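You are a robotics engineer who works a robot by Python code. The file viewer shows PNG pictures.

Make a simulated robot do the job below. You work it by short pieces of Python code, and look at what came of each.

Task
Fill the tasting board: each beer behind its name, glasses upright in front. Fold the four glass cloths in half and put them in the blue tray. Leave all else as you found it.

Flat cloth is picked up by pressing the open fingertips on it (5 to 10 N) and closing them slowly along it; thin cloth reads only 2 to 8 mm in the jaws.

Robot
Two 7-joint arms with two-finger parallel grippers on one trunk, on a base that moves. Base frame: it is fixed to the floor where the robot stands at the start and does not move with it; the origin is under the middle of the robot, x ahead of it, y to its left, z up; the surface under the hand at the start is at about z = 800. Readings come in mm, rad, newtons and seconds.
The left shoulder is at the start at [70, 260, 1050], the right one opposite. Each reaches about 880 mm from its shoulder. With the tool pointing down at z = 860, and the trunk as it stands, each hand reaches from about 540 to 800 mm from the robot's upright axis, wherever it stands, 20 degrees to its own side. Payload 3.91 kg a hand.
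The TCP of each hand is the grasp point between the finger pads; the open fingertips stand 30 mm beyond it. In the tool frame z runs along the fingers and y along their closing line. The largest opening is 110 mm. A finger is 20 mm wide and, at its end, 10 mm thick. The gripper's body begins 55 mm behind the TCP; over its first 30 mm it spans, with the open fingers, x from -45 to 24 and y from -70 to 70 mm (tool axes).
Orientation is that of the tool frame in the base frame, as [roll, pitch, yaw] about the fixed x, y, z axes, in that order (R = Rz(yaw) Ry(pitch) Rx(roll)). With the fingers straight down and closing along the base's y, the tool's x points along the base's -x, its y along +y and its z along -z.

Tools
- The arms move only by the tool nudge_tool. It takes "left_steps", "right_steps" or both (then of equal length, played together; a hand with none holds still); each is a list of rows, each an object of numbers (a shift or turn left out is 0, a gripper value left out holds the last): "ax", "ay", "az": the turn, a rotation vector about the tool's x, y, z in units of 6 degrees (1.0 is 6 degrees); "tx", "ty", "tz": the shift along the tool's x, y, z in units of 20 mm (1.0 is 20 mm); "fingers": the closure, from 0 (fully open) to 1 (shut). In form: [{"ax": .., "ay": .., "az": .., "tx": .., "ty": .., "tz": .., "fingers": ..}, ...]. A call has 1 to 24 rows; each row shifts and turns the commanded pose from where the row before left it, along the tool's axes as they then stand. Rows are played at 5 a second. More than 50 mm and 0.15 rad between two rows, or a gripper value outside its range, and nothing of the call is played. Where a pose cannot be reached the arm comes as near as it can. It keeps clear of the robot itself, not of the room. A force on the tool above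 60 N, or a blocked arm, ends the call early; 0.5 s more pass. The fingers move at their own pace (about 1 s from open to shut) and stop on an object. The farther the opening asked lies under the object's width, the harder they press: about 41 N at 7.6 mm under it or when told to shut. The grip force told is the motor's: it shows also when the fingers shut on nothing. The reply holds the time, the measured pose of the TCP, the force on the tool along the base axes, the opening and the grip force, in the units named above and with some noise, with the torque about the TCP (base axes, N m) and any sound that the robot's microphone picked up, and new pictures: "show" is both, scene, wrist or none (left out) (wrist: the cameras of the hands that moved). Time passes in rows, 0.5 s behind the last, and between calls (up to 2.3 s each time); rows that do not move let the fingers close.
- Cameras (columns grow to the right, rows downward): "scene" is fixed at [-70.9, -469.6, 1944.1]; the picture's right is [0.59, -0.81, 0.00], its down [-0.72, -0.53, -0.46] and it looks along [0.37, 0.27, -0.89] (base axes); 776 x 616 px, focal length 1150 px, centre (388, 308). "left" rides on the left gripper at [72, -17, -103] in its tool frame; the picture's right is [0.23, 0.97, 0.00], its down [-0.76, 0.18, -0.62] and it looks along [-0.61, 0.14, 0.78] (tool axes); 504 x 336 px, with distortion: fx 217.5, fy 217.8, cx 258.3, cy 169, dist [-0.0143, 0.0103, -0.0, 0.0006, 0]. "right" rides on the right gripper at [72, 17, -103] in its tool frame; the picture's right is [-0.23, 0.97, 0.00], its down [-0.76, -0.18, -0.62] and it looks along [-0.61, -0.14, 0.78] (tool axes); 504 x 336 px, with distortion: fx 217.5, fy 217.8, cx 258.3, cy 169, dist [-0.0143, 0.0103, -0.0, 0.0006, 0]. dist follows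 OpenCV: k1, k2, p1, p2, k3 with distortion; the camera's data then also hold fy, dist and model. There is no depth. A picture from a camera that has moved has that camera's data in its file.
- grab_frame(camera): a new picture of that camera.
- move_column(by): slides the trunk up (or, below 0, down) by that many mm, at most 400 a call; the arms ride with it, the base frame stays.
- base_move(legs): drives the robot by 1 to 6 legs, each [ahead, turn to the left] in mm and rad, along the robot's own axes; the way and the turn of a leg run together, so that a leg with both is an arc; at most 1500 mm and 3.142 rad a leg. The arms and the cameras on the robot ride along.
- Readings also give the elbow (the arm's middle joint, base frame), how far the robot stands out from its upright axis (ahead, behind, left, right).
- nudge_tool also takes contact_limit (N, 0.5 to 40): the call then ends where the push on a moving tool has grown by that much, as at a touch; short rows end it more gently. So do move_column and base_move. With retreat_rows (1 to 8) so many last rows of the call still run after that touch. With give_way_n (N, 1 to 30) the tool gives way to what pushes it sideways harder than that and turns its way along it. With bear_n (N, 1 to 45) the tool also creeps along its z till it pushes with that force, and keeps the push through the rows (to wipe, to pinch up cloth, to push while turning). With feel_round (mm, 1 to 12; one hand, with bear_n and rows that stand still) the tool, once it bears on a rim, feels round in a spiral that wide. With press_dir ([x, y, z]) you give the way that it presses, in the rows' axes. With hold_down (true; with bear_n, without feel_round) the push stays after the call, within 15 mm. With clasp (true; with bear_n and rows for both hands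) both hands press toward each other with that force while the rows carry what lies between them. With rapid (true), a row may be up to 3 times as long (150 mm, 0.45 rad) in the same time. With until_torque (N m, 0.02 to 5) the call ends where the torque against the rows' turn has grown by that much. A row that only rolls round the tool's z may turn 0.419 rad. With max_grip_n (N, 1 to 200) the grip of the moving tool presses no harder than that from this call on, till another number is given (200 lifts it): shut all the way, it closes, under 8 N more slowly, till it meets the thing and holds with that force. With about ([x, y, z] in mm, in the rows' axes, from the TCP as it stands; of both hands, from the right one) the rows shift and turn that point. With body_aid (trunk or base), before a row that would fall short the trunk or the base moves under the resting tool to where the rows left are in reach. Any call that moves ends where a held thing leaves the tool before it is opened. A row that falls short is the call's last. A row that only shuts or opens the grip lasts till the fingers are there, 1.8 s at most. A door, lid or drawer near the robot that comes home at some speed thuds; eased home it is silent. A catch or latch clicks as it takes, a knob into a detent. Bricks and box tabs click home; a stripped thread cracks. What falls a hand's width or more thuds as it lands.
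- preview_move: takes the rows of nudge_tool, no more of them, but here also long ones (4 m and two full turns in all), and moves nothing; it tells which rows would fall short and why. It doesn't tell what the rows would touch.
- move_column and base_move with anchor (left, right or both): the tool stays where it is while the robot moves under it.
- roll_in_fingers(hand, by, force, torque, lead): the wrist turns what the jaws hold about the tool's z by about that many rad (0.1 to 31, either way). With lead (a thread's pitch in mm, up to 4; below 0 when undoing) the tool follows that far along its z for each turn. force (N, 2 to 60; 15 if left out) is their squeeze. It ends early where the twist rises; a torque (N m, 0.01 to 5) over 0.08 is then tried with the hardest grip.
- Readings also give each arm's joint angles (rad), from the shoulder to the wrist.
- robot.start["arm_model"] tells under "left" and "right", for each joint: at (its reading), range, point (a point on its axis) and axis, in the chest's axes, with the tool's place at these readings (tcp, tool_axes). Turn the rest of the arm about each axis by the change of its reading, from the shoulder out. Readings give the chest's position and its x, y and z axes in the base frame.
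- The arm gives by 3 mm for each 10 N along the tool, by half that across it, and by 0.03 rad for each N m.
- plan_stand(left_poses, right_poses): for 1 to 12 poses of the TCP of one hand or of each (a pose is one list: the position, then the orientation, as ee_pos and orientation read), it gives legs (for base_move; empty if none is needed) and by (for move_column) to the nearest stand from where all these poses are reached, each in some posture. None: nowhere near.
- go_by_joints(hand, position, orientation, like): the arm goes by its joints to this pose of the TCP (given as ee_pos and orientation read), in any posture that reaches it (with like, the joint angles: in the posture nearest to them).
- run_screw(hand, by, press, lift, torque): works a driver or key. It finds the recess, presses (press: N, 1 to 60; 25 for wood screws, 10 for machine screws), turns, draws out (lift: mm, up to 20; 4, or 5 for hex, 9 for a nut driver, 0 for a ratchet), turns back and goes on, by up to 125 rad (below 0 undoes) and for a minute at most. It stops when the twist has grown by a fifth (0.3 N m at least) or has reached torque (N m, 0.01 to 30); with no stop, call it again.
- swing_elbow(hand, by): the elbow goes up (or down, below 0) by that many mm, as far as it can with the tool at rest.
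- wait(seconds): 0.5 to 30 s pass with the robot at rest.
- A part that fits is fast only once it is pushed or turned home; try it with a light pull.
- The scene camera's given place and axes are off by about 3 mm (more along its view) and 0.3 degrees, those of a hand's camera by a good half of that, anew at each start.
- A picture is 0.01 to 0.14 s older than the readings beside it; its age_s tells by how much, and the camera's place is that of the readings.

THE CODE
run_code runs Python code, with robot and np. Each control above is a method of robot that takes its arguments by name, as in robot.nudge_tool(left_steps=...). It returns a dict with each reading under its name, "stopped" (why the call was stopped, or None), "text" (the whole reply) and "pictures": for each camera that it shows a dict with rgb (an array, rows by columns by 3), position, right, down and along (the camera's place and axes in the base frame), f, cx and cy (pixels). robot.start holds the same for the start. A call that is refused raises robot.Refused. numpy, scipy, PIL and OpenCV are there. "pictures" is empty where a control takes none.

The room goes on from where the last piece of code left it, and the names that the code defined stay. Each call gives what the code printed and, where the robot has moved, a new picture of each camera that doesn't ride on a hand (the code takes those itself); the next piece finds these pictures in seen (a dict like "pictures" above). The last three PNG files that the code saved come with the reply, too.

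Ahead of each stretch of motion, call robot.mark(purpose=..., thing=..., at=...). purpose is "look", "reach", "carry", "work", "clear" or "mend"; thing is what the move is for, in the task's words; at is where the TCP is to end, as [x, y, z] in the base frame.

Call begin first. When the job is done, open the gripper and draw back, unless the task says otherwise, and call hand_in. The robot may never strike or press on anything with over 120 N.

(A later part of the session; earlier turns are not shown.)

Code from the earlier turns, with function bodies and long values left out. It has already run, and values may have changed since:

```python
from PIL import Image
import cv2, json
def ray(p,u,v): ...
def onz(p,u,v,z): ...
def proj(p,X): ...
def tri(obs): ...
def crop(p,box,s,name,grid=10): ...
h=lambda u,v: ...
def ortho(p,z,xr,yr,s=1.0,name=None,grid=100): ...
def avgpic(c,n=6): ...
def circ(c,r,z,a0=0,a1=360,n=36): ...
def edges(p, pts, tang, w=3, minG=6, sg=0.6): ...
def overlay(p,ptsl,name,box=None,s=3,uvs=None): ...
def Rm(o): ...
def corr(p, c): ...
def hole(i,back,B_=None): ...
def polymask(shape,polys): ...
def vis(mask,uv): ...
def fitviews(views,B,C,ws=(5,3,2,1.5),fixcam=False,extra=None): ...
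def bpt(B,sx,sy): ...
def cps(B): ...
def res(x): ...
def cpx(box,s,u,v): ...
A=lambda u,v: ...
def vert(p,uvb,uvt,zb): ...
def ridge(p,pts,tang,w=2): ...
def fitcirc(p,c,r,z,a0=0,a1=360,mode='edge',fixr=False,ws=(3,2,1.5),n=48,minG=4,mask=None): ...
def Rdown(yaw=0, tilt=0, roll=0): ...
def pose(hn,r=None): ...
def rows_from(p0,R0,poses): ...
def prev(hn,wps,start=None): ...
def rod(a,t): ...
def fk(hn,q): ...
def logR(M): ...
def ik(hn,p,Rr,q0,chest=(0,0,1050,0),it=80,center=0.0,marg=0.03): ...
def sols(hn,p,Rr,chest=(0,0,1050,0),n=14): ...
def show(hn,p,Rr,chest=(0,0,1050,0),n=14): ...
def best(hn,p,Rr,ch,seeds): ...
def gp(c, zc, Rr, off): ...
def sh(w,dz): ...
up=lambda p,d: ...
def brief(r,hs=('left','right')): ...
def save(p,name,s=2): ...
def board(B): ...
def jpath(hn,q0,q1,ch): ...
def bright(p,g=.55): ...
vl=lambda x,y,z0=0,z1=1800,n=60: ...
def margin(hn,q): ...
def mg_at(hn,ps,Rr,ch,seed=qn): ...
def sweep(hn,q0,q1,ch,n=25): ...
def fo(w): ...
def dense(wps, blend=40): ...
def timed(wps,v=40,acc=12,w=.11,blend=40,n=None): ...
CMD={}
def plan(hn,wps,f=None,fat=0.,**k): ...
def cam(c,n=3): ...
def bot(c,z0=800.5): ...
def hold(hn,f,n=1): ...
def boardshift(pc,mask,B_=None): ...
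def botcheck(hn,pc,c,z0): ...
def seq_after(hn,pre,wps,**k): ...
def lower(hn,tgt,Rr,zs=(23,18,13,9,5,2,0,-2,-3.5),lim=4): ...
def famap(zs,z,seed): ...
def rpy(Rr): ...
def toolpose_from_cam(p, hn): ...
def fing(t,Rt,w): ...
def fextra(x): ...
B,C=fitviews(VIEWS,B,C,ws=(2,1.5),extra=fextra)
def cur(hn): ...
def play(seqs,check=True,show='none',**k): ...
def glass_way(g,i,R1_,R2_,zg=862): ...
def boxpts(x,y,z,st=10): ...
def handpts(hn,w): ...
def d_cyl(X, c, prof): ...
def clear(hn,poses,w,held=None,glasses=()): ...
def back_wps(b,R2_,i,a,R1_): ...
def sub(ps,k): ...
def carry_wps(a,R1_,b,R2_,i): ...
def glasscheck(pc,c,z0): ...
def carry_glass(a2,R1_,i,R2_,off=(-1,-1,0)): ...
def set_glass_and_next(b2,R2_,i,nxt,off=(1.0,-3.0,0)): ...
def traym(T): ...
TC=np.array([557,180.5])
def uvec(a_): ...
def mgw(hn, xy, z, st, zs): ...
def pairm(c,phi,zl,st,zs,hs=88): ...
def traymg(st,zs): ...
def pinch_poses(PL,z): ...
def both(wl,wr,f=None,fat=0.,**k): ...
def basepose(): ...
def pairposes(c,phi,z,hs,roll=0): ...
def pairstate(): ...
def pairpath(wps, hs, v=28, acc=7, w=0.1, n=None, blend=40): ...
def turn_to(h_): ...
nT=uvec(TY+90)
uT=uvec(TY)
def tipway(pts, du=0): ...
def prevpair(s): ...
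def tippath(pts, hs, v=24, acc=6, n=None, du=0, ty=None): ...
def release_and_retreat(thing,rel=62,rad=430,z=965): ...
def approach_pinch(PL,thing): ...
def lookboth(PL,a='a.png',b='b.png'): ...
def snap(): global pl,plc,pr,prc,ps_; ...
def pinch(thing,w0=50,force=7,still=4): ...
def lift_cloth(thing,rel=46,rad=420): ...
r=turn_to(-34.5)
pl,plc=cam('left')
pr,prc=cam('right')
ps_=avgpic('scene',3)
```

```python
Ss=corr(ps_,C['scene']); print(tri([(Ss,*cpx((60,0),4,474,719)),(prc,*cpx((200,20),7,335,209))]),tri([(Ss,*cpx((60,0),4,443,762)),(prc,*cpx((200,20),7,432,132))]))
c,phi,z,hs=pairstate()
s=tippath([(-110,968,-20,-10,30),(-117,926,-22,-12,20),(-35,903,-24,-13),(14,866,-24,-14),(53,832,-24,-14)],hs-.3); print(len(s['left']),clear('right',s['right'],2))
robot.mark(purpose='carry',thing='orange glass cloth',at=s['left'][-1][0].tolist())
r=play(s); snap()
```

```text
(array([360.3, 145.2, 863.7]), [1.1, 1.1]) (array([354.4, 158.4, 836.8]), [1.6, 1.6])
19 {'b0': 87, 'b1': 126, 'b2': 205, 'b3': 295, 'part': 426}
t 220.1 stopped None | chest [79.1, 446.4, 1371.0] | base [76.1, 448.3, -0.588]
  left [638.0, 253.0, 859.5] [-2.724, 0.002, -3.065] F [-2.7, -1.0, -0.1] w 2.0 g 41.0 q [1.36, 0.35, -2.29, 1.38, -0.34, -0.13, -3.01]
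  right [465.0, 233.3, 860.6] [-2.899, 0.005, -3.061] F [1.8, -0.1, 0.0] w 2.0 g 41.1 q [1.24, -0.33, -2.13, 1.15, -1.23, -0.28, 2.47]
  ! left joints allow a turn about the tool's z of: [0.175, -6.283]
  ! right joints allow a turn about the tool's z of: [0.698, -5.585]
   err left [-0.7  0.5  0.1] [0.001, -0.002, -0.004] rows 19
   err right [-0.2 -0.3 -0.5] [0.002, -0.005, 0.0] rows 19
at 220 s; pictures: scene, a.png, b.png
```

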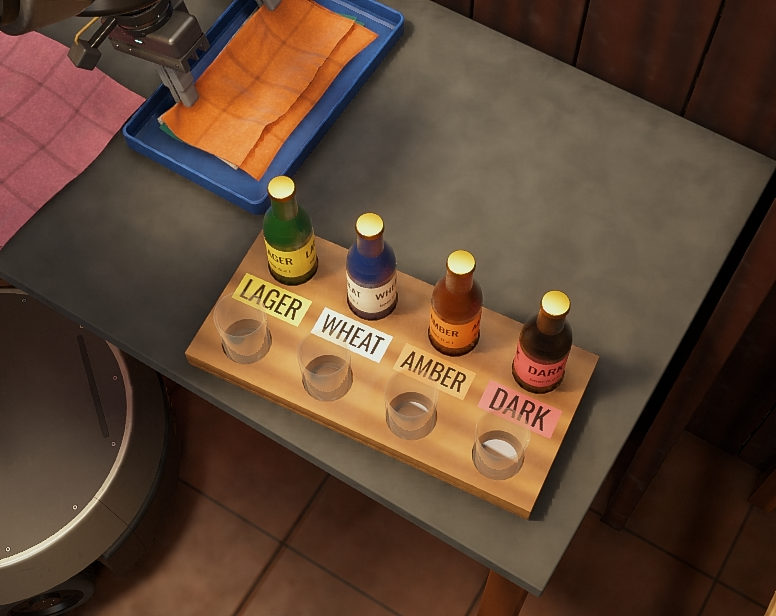

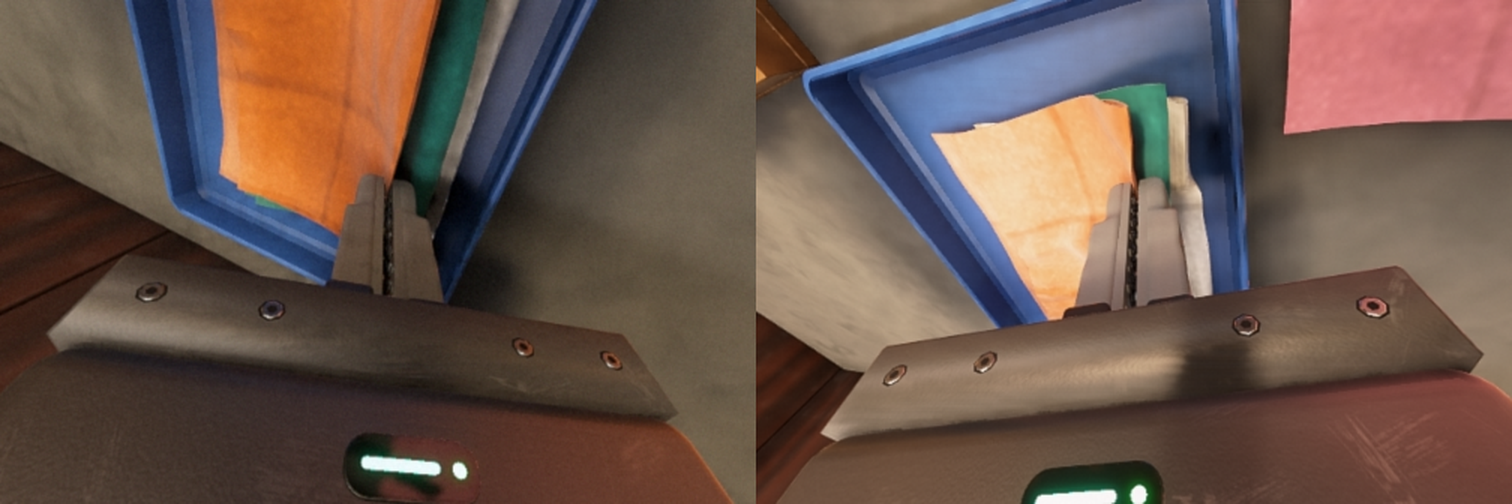

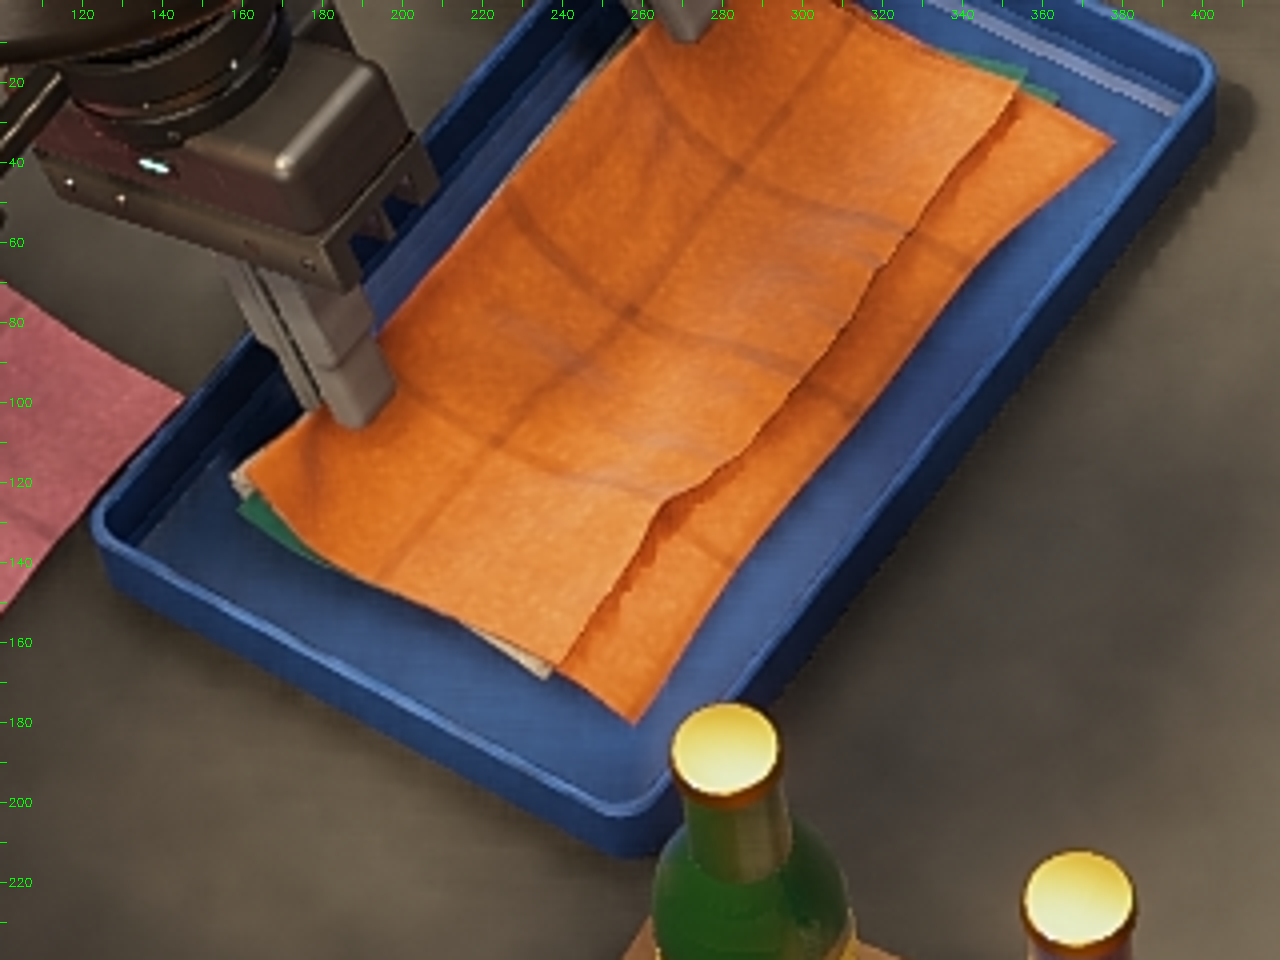

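```python
def trayview(p,z,name,s=3):
    us=np.arange(180,-180,-1/s); ns=np.arange(110,-130,-1/s); U,N=np.meshgrid(us,ns,indexing='ij')
    xy=TC+U.ravel()[:,None]*uT+N.ravel()[:,None]*nT; pts=np.c_[xy,np.full(len(xy),z)]; uv=proj(p,pts); uv[((pts-p['position'])@p['along'])<=0]=-10
    a=cv2.remap(p['rgb'],uv[:,0].reshape(U.shape).astype('f4'),uv[:,1].reshape(U.shape).astype('f4'),cv2.INTER_CUBIC); b=a.copy()
    for n in range(-120,111,20):
        c=int((110-n)*s); cv2.line(b,(c,0),(c,b.shape[0]),(0,255,0),1); cv2.putText(b,str(n),(c+2,12),0,.45,(255,255,255),1); cv2.putText(a,str(n),(c+2,12),0,.45,(255,255,255),1)
    for u in range(-150,151,50):
        r_=int((180-u)*s); cv2.line(b,(0,r_),(b.shape[1],r_),(0,255,0),1); cv2.putText(b,str(u),(2,r_-2),0,.45,(255,255,255),1); cv2.putText(a,str(u),(2,r_-2),0,.45,(255,255,255),1)
    o=(.7*a+.3*b).astype('u1')
    if name: Image.fromarray(o).save(name)
    return o
def tn(X): d=np.array(X)[:2]-TC; return np.array([d@uT,d@nT,X[2]])
Ss=corr(ps_,C['scene'])
print('near bottom corner',tn(tri([(Ss,*cpx((100,0),4,636,724)),(prc,(932-756)/1.5,134/1.5)])[0]))
print('far bottom corner',tn(tri([(Ss,*cpx((100,0),4,1114,143)),(plc,221/1.5,174/1.5)])[0]),'far top',tn(tri([(Ss,*cpx((100,0),4,1018,81)),(plc,239/1.5,190/1.5)])[0]))
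print('green fold near',tn(tri([(Ss,*cpx((100,0),4,240,512)),(prc,(1165-756)/1.5,84/1.5)])[0]))
Image.fromarray(np.hstack([trayview(Ss,813,None,2.5),trayview(plc,813,None,2.5)])).save('a.png')
```

```text
near bottom corner [-124.2  -70.5  805.8]
far bottom corner [136.  -74.2 805. ] far top [129.2 -43.  821.3]
green fold near [-127.9   69.5  814.4]
at 220 s; pictures: a.png
```

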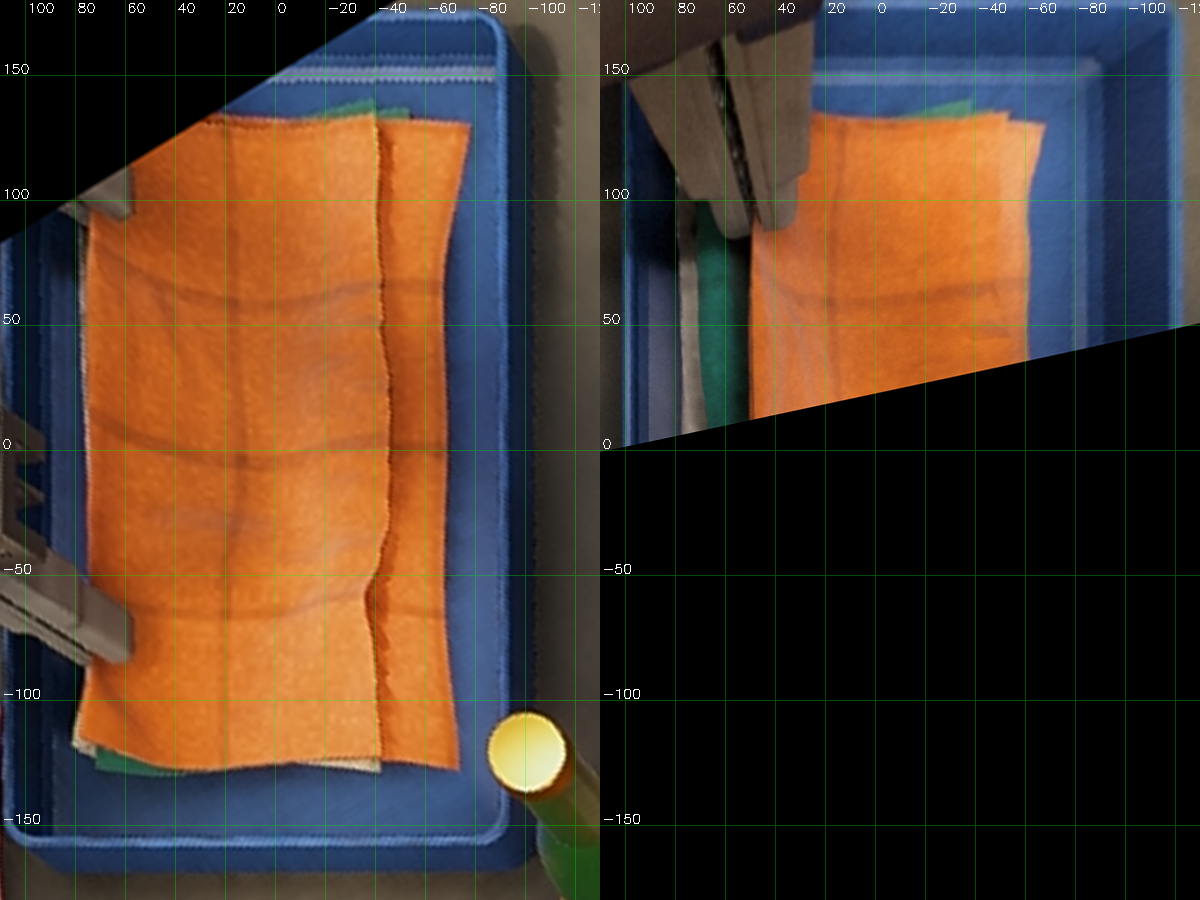

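```python
c,phi,z,hs=pairstate(); tips={hn:cur(hn)[0]+30*cur(hn)[1][:,2] for hn in ('left','right')}; hs=np.linalg.norm(tips['left']-tips['right'])/2-.4; print(hs)
s=tippath([(32,868,-23,-13),(-12,907,-21,-12),(-67,923,-20,-10)],hs,v=18,acc=4); print(len(s['left']))
robot.mark(purpose='mend',thing='orange glass cloth',at=s['left'][-1][0].tolist())
r=play(s); snap(); crop(prc,(170,20,340,150),7,'c.png')
```

```text
86.7987571340302
13
t 223.2 stopped None | chest [79.0, 446.1, 1370.3] | base [76.1, 448.3, -0.588]
  left [647.3, 130.9, 951.8] [-2.791, 0.007, -3.063] F [-1.0, -0.6, -0.2] w 2.0 g 40.4 q [1.51, 0.08, -2.22, 1.12, -0.61, 0.12, -2.87]
  right [474.9, 111.2, 952.5] [-2.967, 0.002, -3.06] F [0.8, 0.0, 0.1] w 2.0 g 41.2 q [1.46, -0.01, -2.0, 1.42, -1.25, -0.17, 2.35]
  ! left joints allow a turn about the tool's z of: [0.349, -6.283]
  ! right joints allow a turn about the tool's z of: [0.698, -5.585]
   err left [-0.8 -0.   0.6] [-0.001, -0.007, -0.002] rows 13
   err right [-0.5 -0.7 -0. ] [0.0, -0.002, 0.001] rows 13
at 224 s; pictures: scene, a.png, b.png, c.png
```

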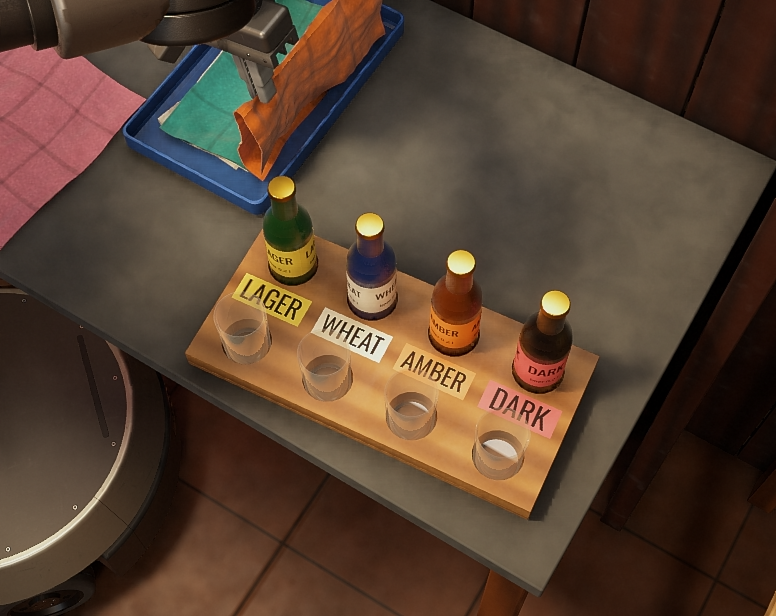

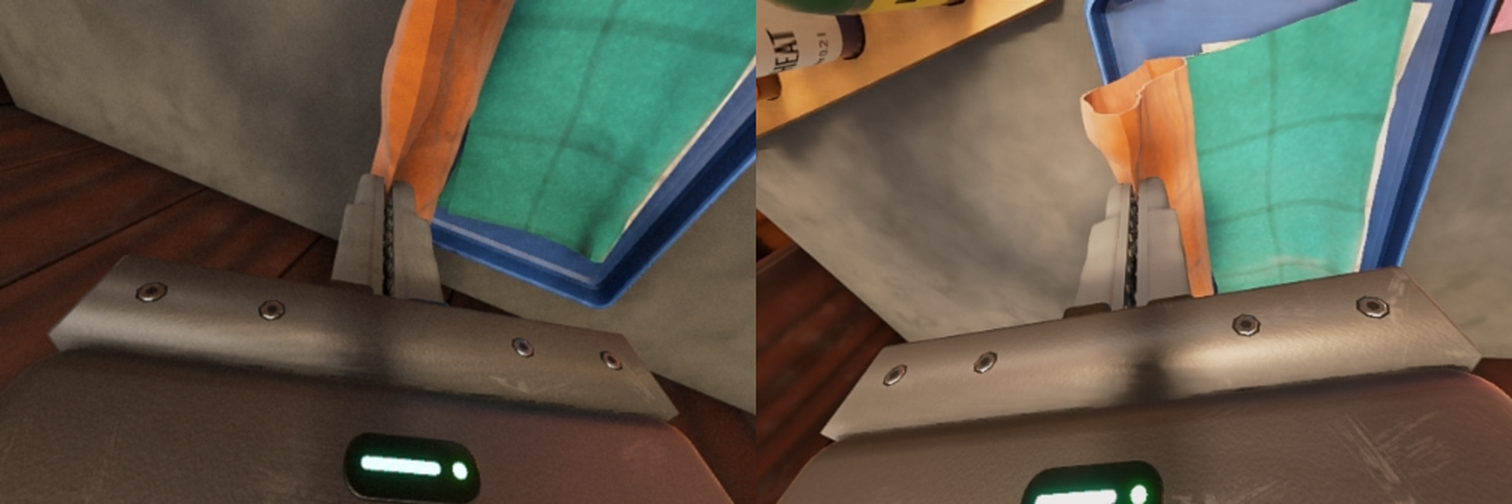

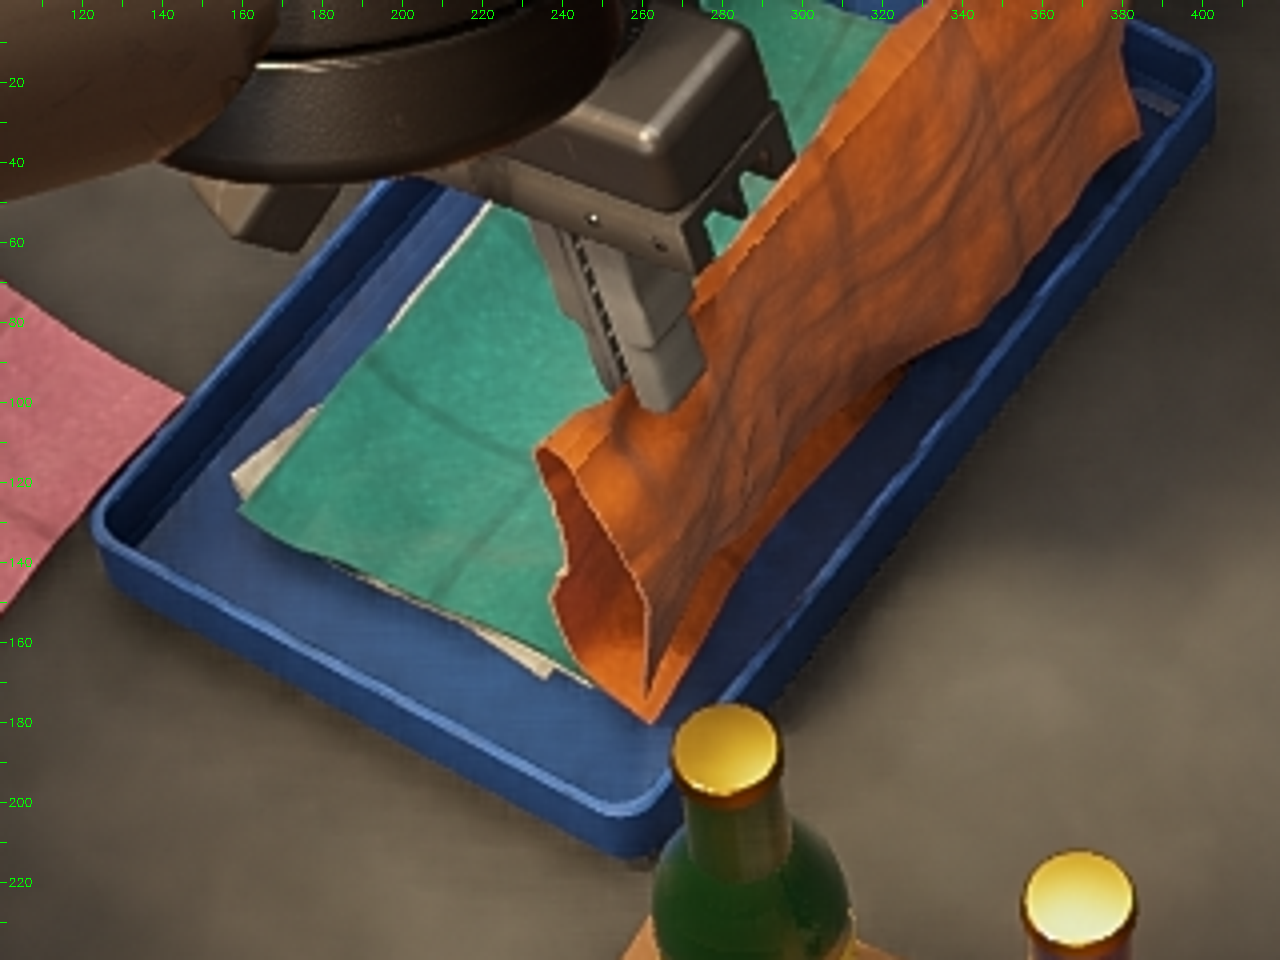

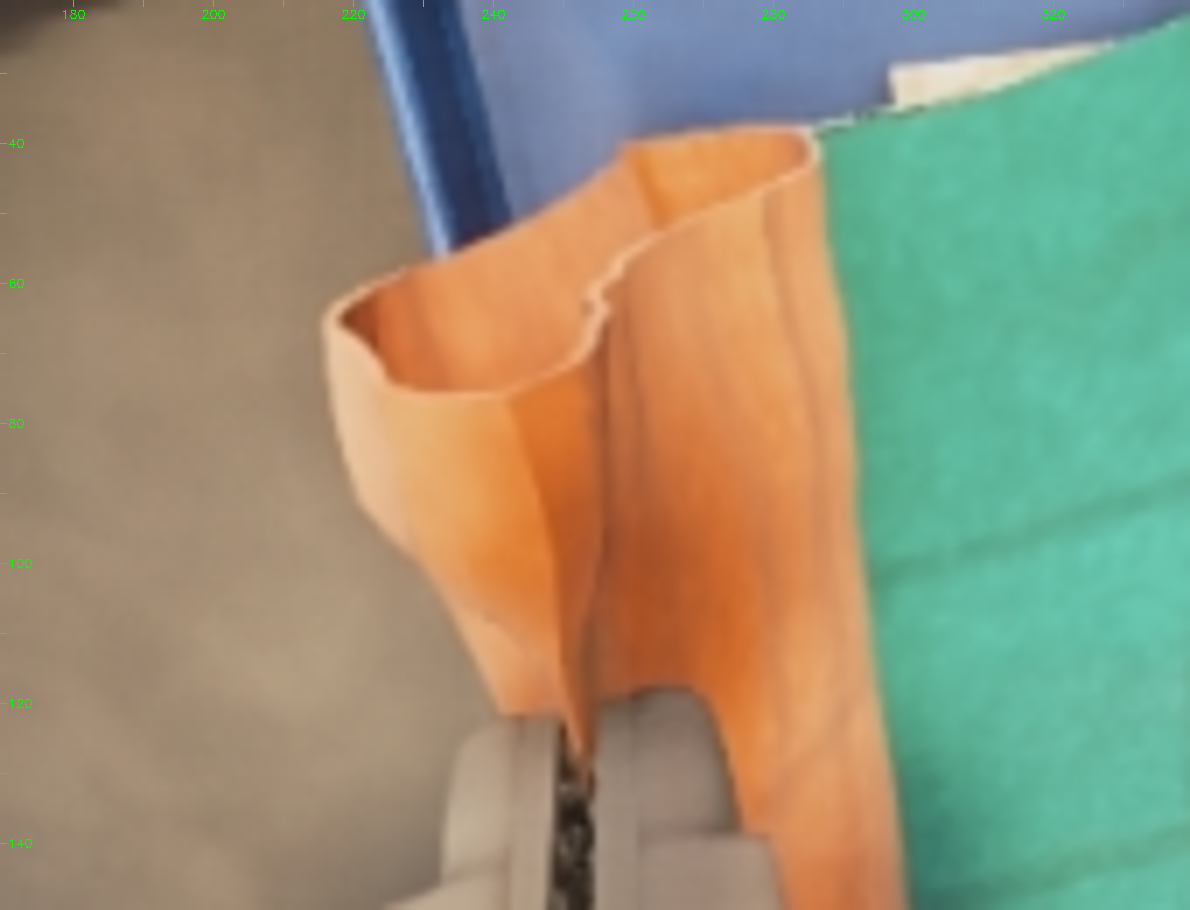

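```python
Ss=corr(ps_,C['scene']); print('top near corner',tn(tri([(Ss,*cpx((100,0),4,647,693)),(prc,*cpx((170,20),7,622,146))])[0]),'bottom',tn(onz(Ss,*cpx((100,0),4,652,723),806)))
s=tippath([(-58,911,-21,-11),(-28,884,-23,-13),(0,857,-24,-15),(22,834,-25,-16)],hs,v=16,acc=5,); print(len(s['left']))
robot.mark(purpose='mend',thing='orange glass cloth',at=s['left'][-1][0].tolist())
r=play(s); snap(); crop(prc,(100,20,340,170),5,'c.png')
```

```text
top near corner [-124.1  -74.8  824. ] bottom [-121.1  -74.3  806. ]
11
t 226.2 stopped None | chest [79.1, 446.4, 1370.3] | base [76.1, 448.3, -0.588]
  left [640.0, 222.2, 861.7] [-2.707, 0.007, -3.06] F [-1.3, -0.8, -0.1] w 2.0 g 41.2 q [1.35, 0.3, -2.27, 1.31, -0.35, -0.1, -2.99]
  right [468.1, 203.3, 862.9] [-2.868, 0.0, -3.061] F [1.0, -0.4, 0.0] w 2.0 g 40.7 q [1.24, -0.28, -2.11, 1.15, -1.25, -0.3, 2.43]
  ! left joints allow a turn about the tool's z of: [0.175, -6.283]
  ! right joints allow a turn about the tool's z of: [0.698, -5.585]
   err left [-0.7  0.2  0.5] [0.002, -0.007, 0.001] rows 11
   err right [ 0.  -0.4  0.1] [0.006, 0.0, 0.0] rows 11
at 226 s; pictures: scene, a.png, b.png, c.png
```

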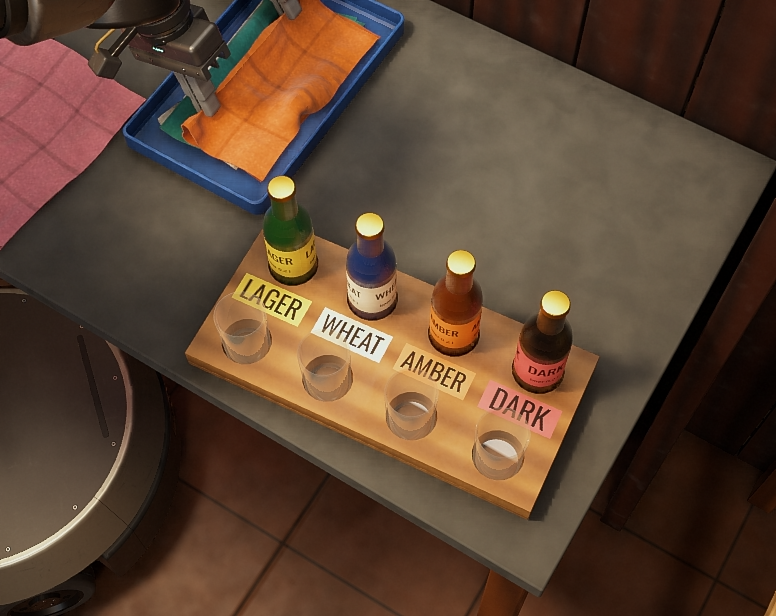

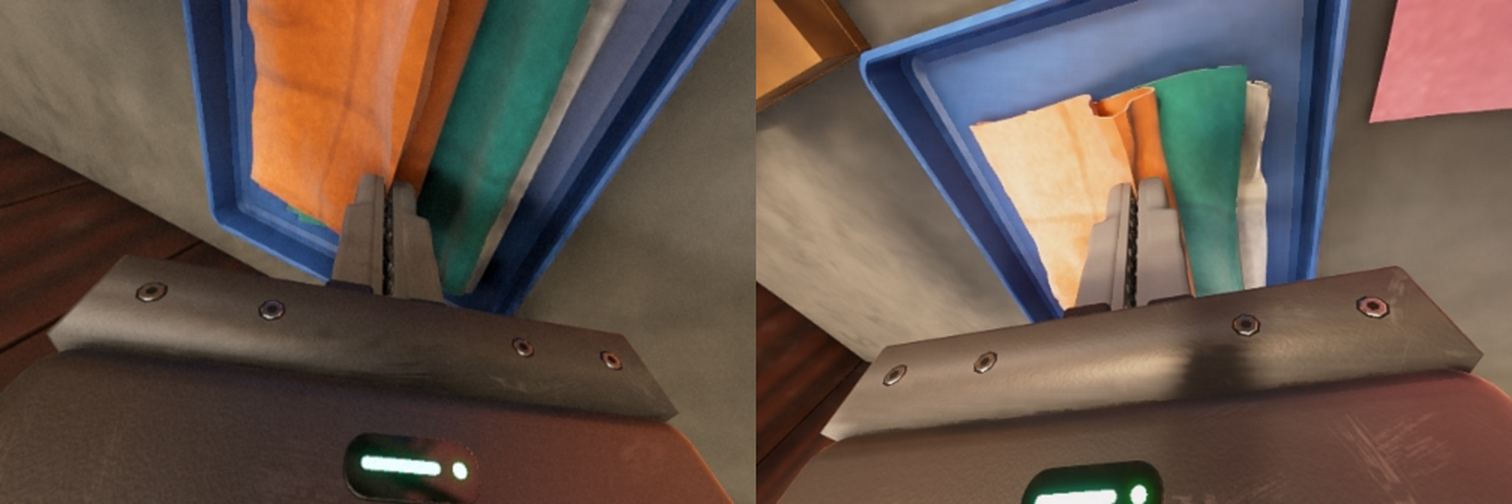

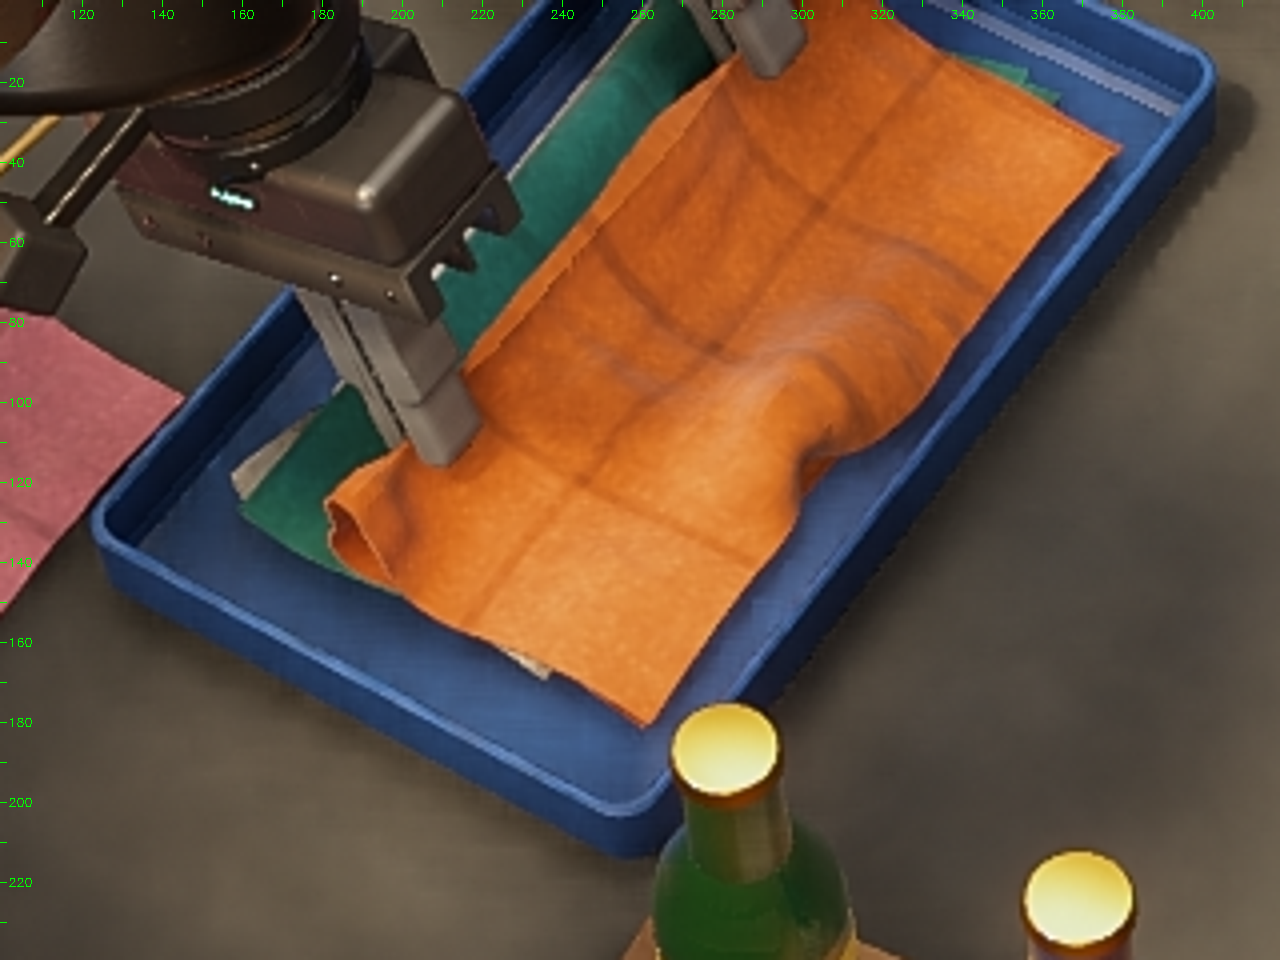

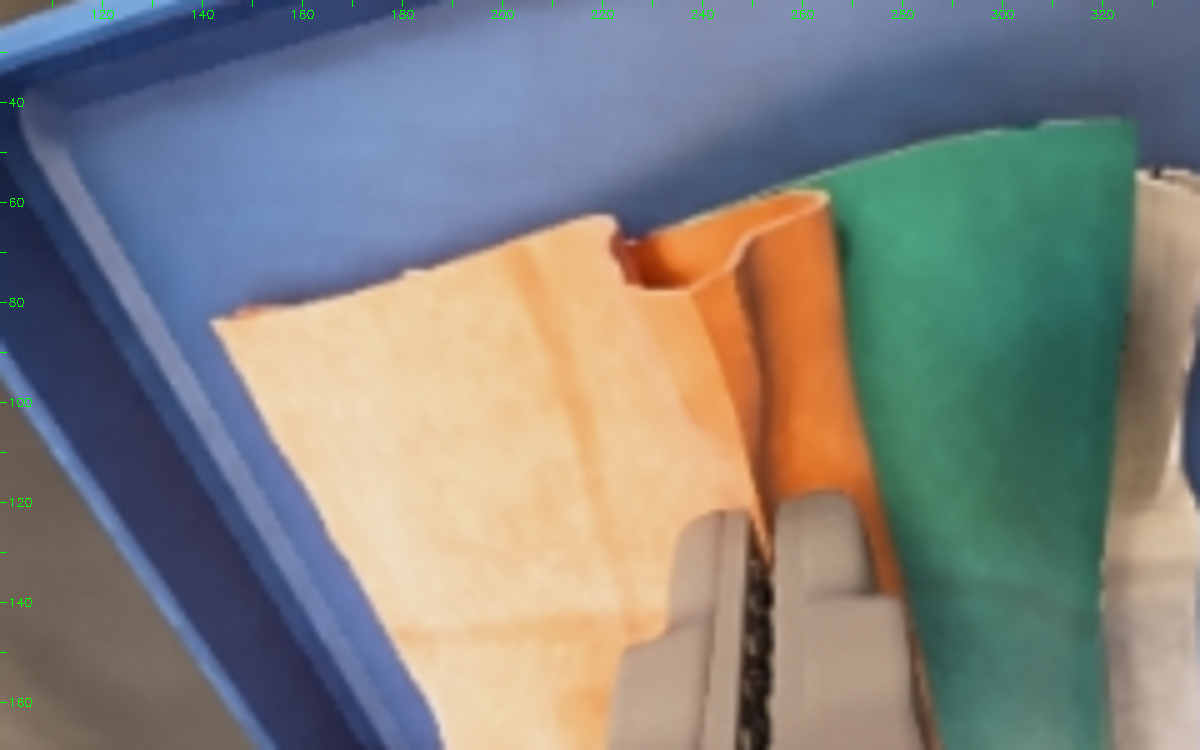

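```python
s=tippath([(33,832,-25,-16)],hs,v=6,acc=3)
robot.mark(purpose='mend',thing='orange glass cloth',at=s['left'][-1][0].tolist())
r=play(s); snap(); crop(prc,(100,20,340,170),5,'c.png')
```

```text
t 227.3 stopped None | chest [79.1, 446.2, 1370.3] | base [76.1, 448.3, -0.588]
  left [639.0, 233.1, 859.5] [-2.707, 0.007, -3.06] F [-0.7, -0.7, 0.1] w 2.0 g 41.1 q [1.35, 0.32, -2.28, 1.34, -0.34, -0.12, -3.0]
  right [467.3, 213.9, 860.5] [-2.868, 0.0, -3.061] F [0.5, -0.3, -0.1] w 2.0 g 41.0 q [1.23, -0.3, -2.11, 1.13, -1.26, -0.3, 2.44]
  ! left joints allow a turn about the tool's z of: [0.175, -6.283]
  ! right joints allow a turn about the tool's z of: [0.698, -5.585]
   err left [-0.9  0.1  0.3] [0.002, -0.007, 0.001] rows 3
   err right [ 0.1 -0.8 -0.3] [0.006, 0.0, 0.0] rows 3
at 227 s; pictures: scene, a.png, b.png, c.png
```

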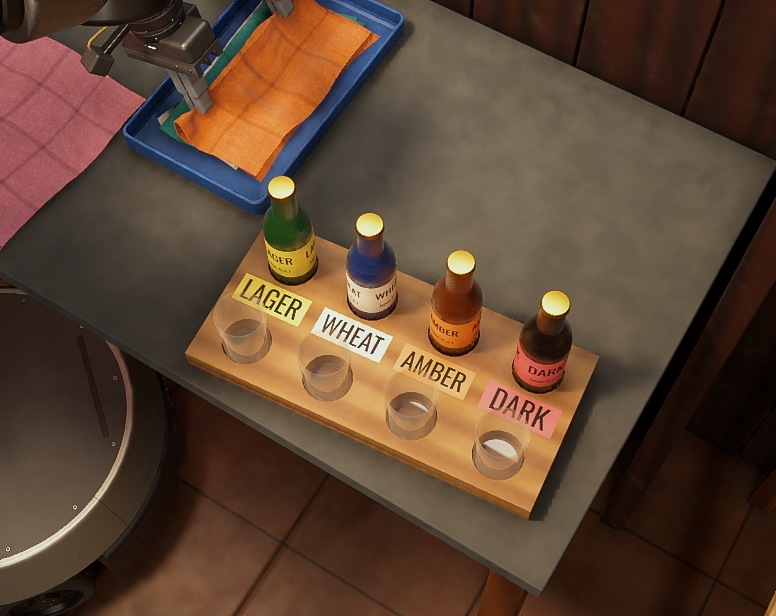

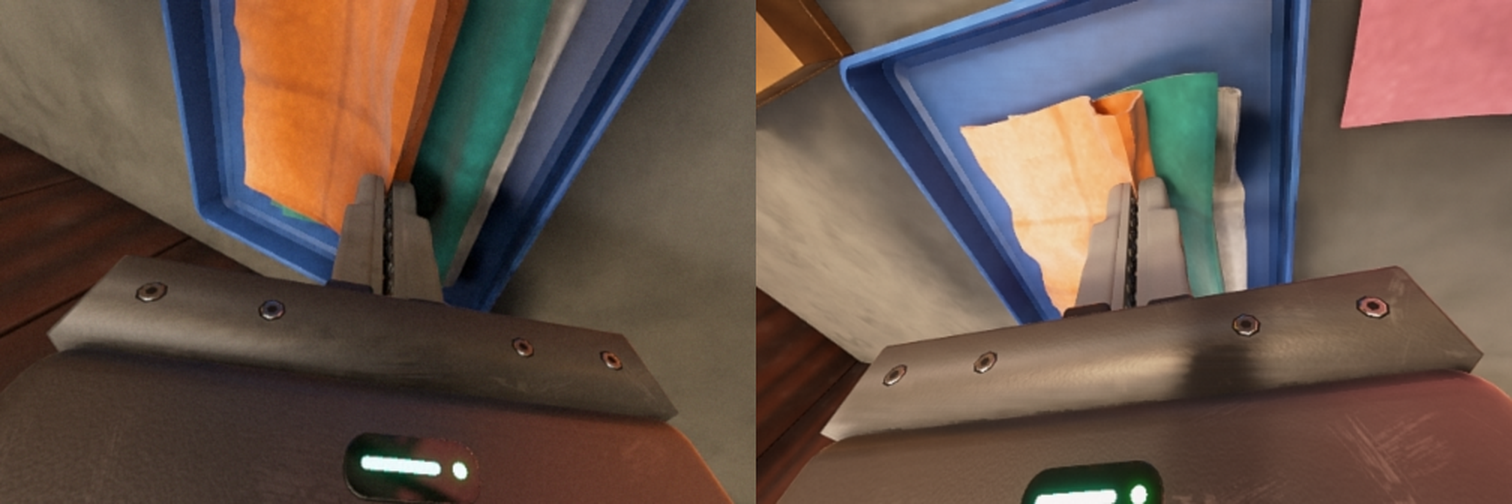

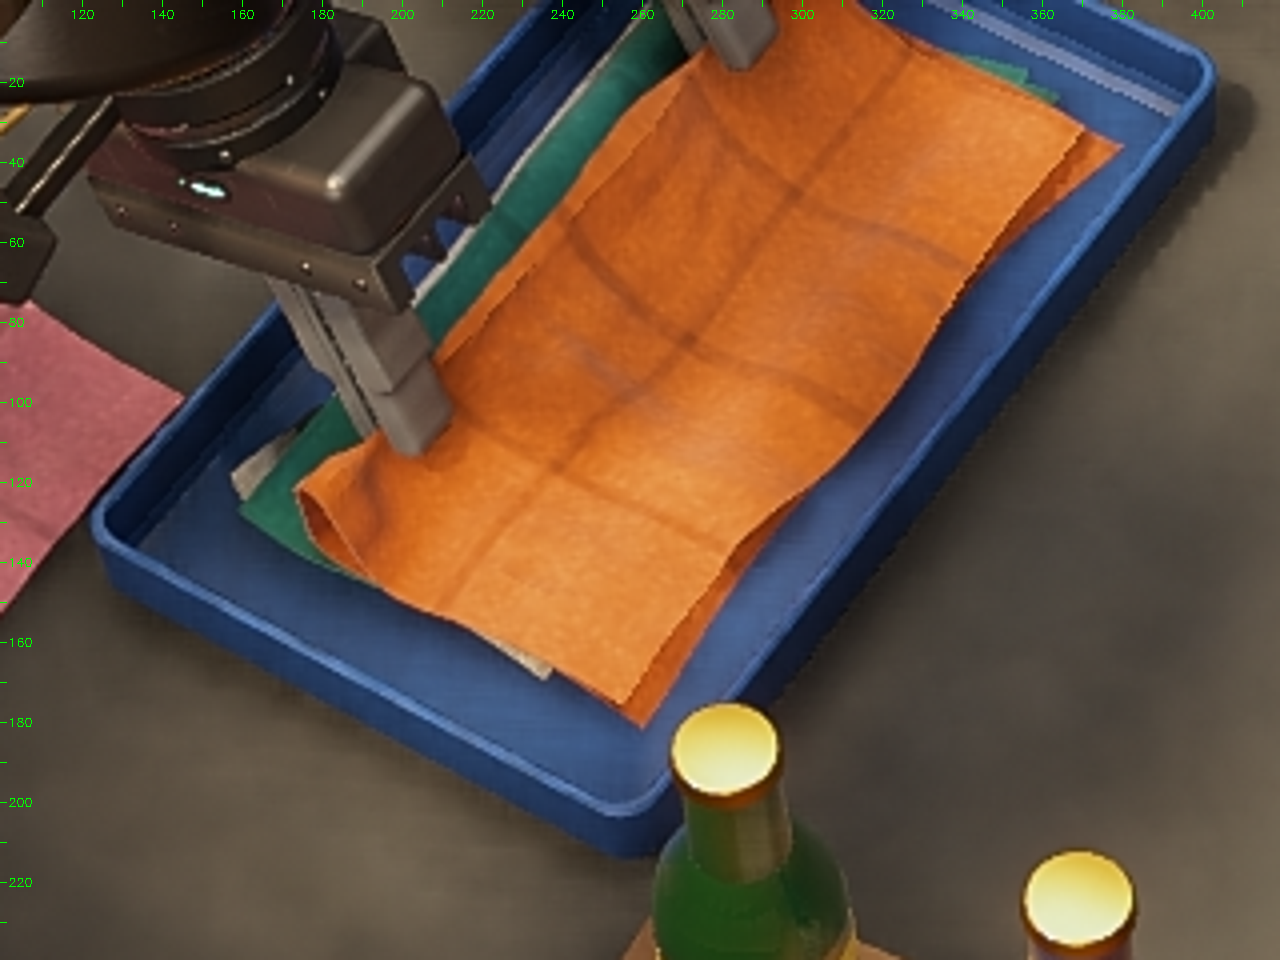

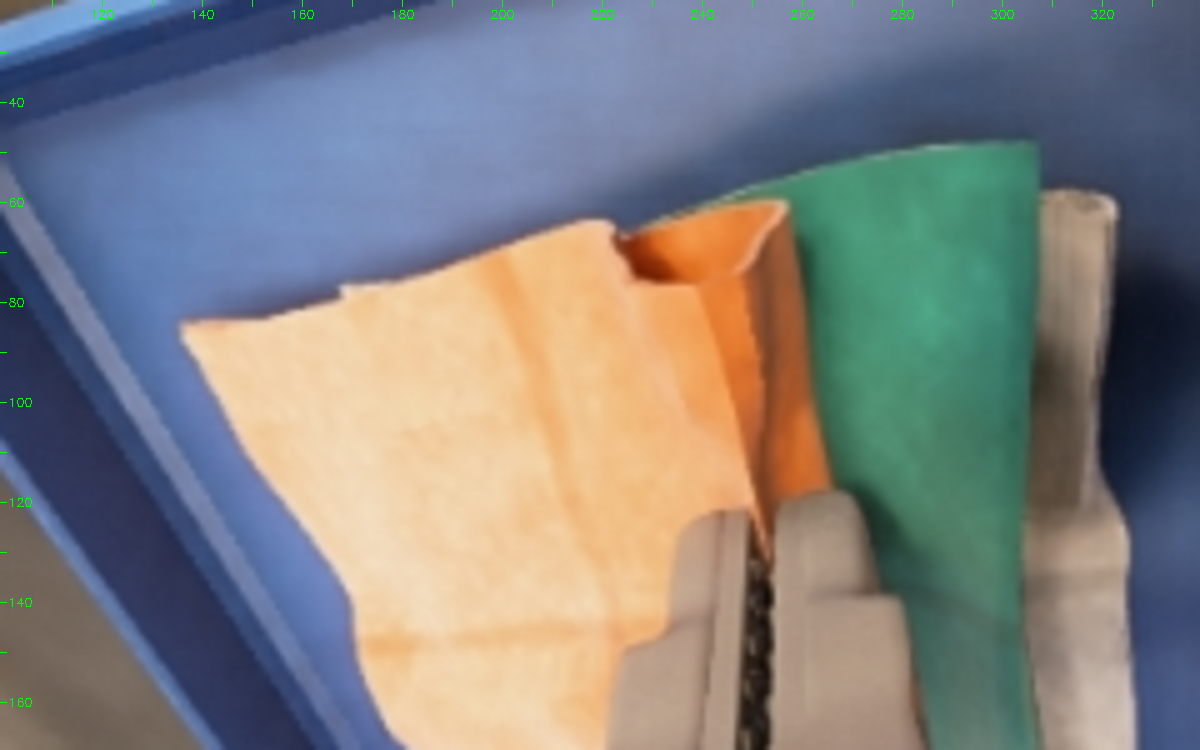

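```python
s=release_and_retreat('orange glass cloth',rel=75,rad=350,z=960); r=play(s)
robot.mark(purpose='reach',thing='pink glass cloth',at=[316,499,831])
r=turn_to(-5)
pl,plc=cam('left'); pr,prc=cam('right'); ps_=avgpic('scene',3); crop(ps_,(100,0,420,240),4,'c.png')
ortho(plc,802,(150,490),(245,585),2.5,'a.png',grid=50); ortho(prc,802,(150,490),(245,585),2.5,'b.png',grid=50);
```

```text
t 228.4 stopped None | chest [79.1, 446.4, 1370.3] | base [76.1, 448.3, -0.588]
  left [639.3, 232.9, 859.3] [-2.705, 0.003, -3.059] F [-0.1, -0.4, -0.2] w 26.1 g 0.0 q [1.35, 0.32, -2.28, 1.33, -0.34, -0.11, -3.0]
  right [466.9, 214.9, 861.0] [-2.861, 0.005, -3.061] F [-0.2, -0.4, 0.0] w 26.1 g 0.0 q [1.23, -0.31, -2.11, 1.13, -1.26, -0.31, 2.45]
  ! left joints allow a turn about the tool's z of: [0.175, -6.283]
  ! right joints allow a turn about the tool's z of: [0.698, -5.585]
   err left [-0.6 -0.1  0.1] [-0.0, -0.003, 0.002] rows 1
   err right [-0.3  0.2  0.2] [-0.001, -0.005, 0.0] rows 1
t 231.6 stopped None | chest [78.9, 446.1, 1370.3] | base [76.1, 448.3, -0.588]
  left [432.2, 312.0, 960.3] [-3.142, 0.002, -2.423] F [-0.2, -0.1, -0.2] w 50.2 g 0.0 q [1.53, 0.1, -2.13, 2.03, -1.08, -0.27, -1.53]
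  right [300.8, 195.9, 960.1] [3.14, -0.004, -2.424] F [-0.1, -0.5, 0.4] w 49.9 g 0.0 q [1.48, 0.08, -2.1, 2.15, -1.17, -0.36, 2.3]
  ! left joints allow a turn about the tool's z of: [1.571, -4.538]
  ! right joints allow a turn about the tool's z of: [0.698, -5.236]
   err left [-1.2 -0.2  0.3] [0.002, -0.001, -0.002] rows 14
   err right [-0.4 -0.2  0.1] [-0.001, 0.004, -0.003] rows 14
t 233.9 stopped None | chest [79.0, 447.0, 1370.3] | base [81.0, 443.1, -0.077]
  left [453.6, 502.3, 960.4] [3.142, 0.004, -1.906] F [0.1, 0.2, -0.3] w 50.2 g 0.1 q [1.53, 0.1, -2.13, 2.03, -1.08, -0.27, -1.53]
  right [395.1, 336.5, 959.7] [3.14, -0.002, -1.908] F [-0.2, -0.4, 0.1] w 49.9 g 0.0 q [1.48, 0.08, -2.1, 2.15, -1.16, -0.36, 2.28]
[547.0, 683.0, 1340.0] [502.9, 149.0, 1319.0]
at 234 s; pictures: scene, c.png, a.png, b.png
```

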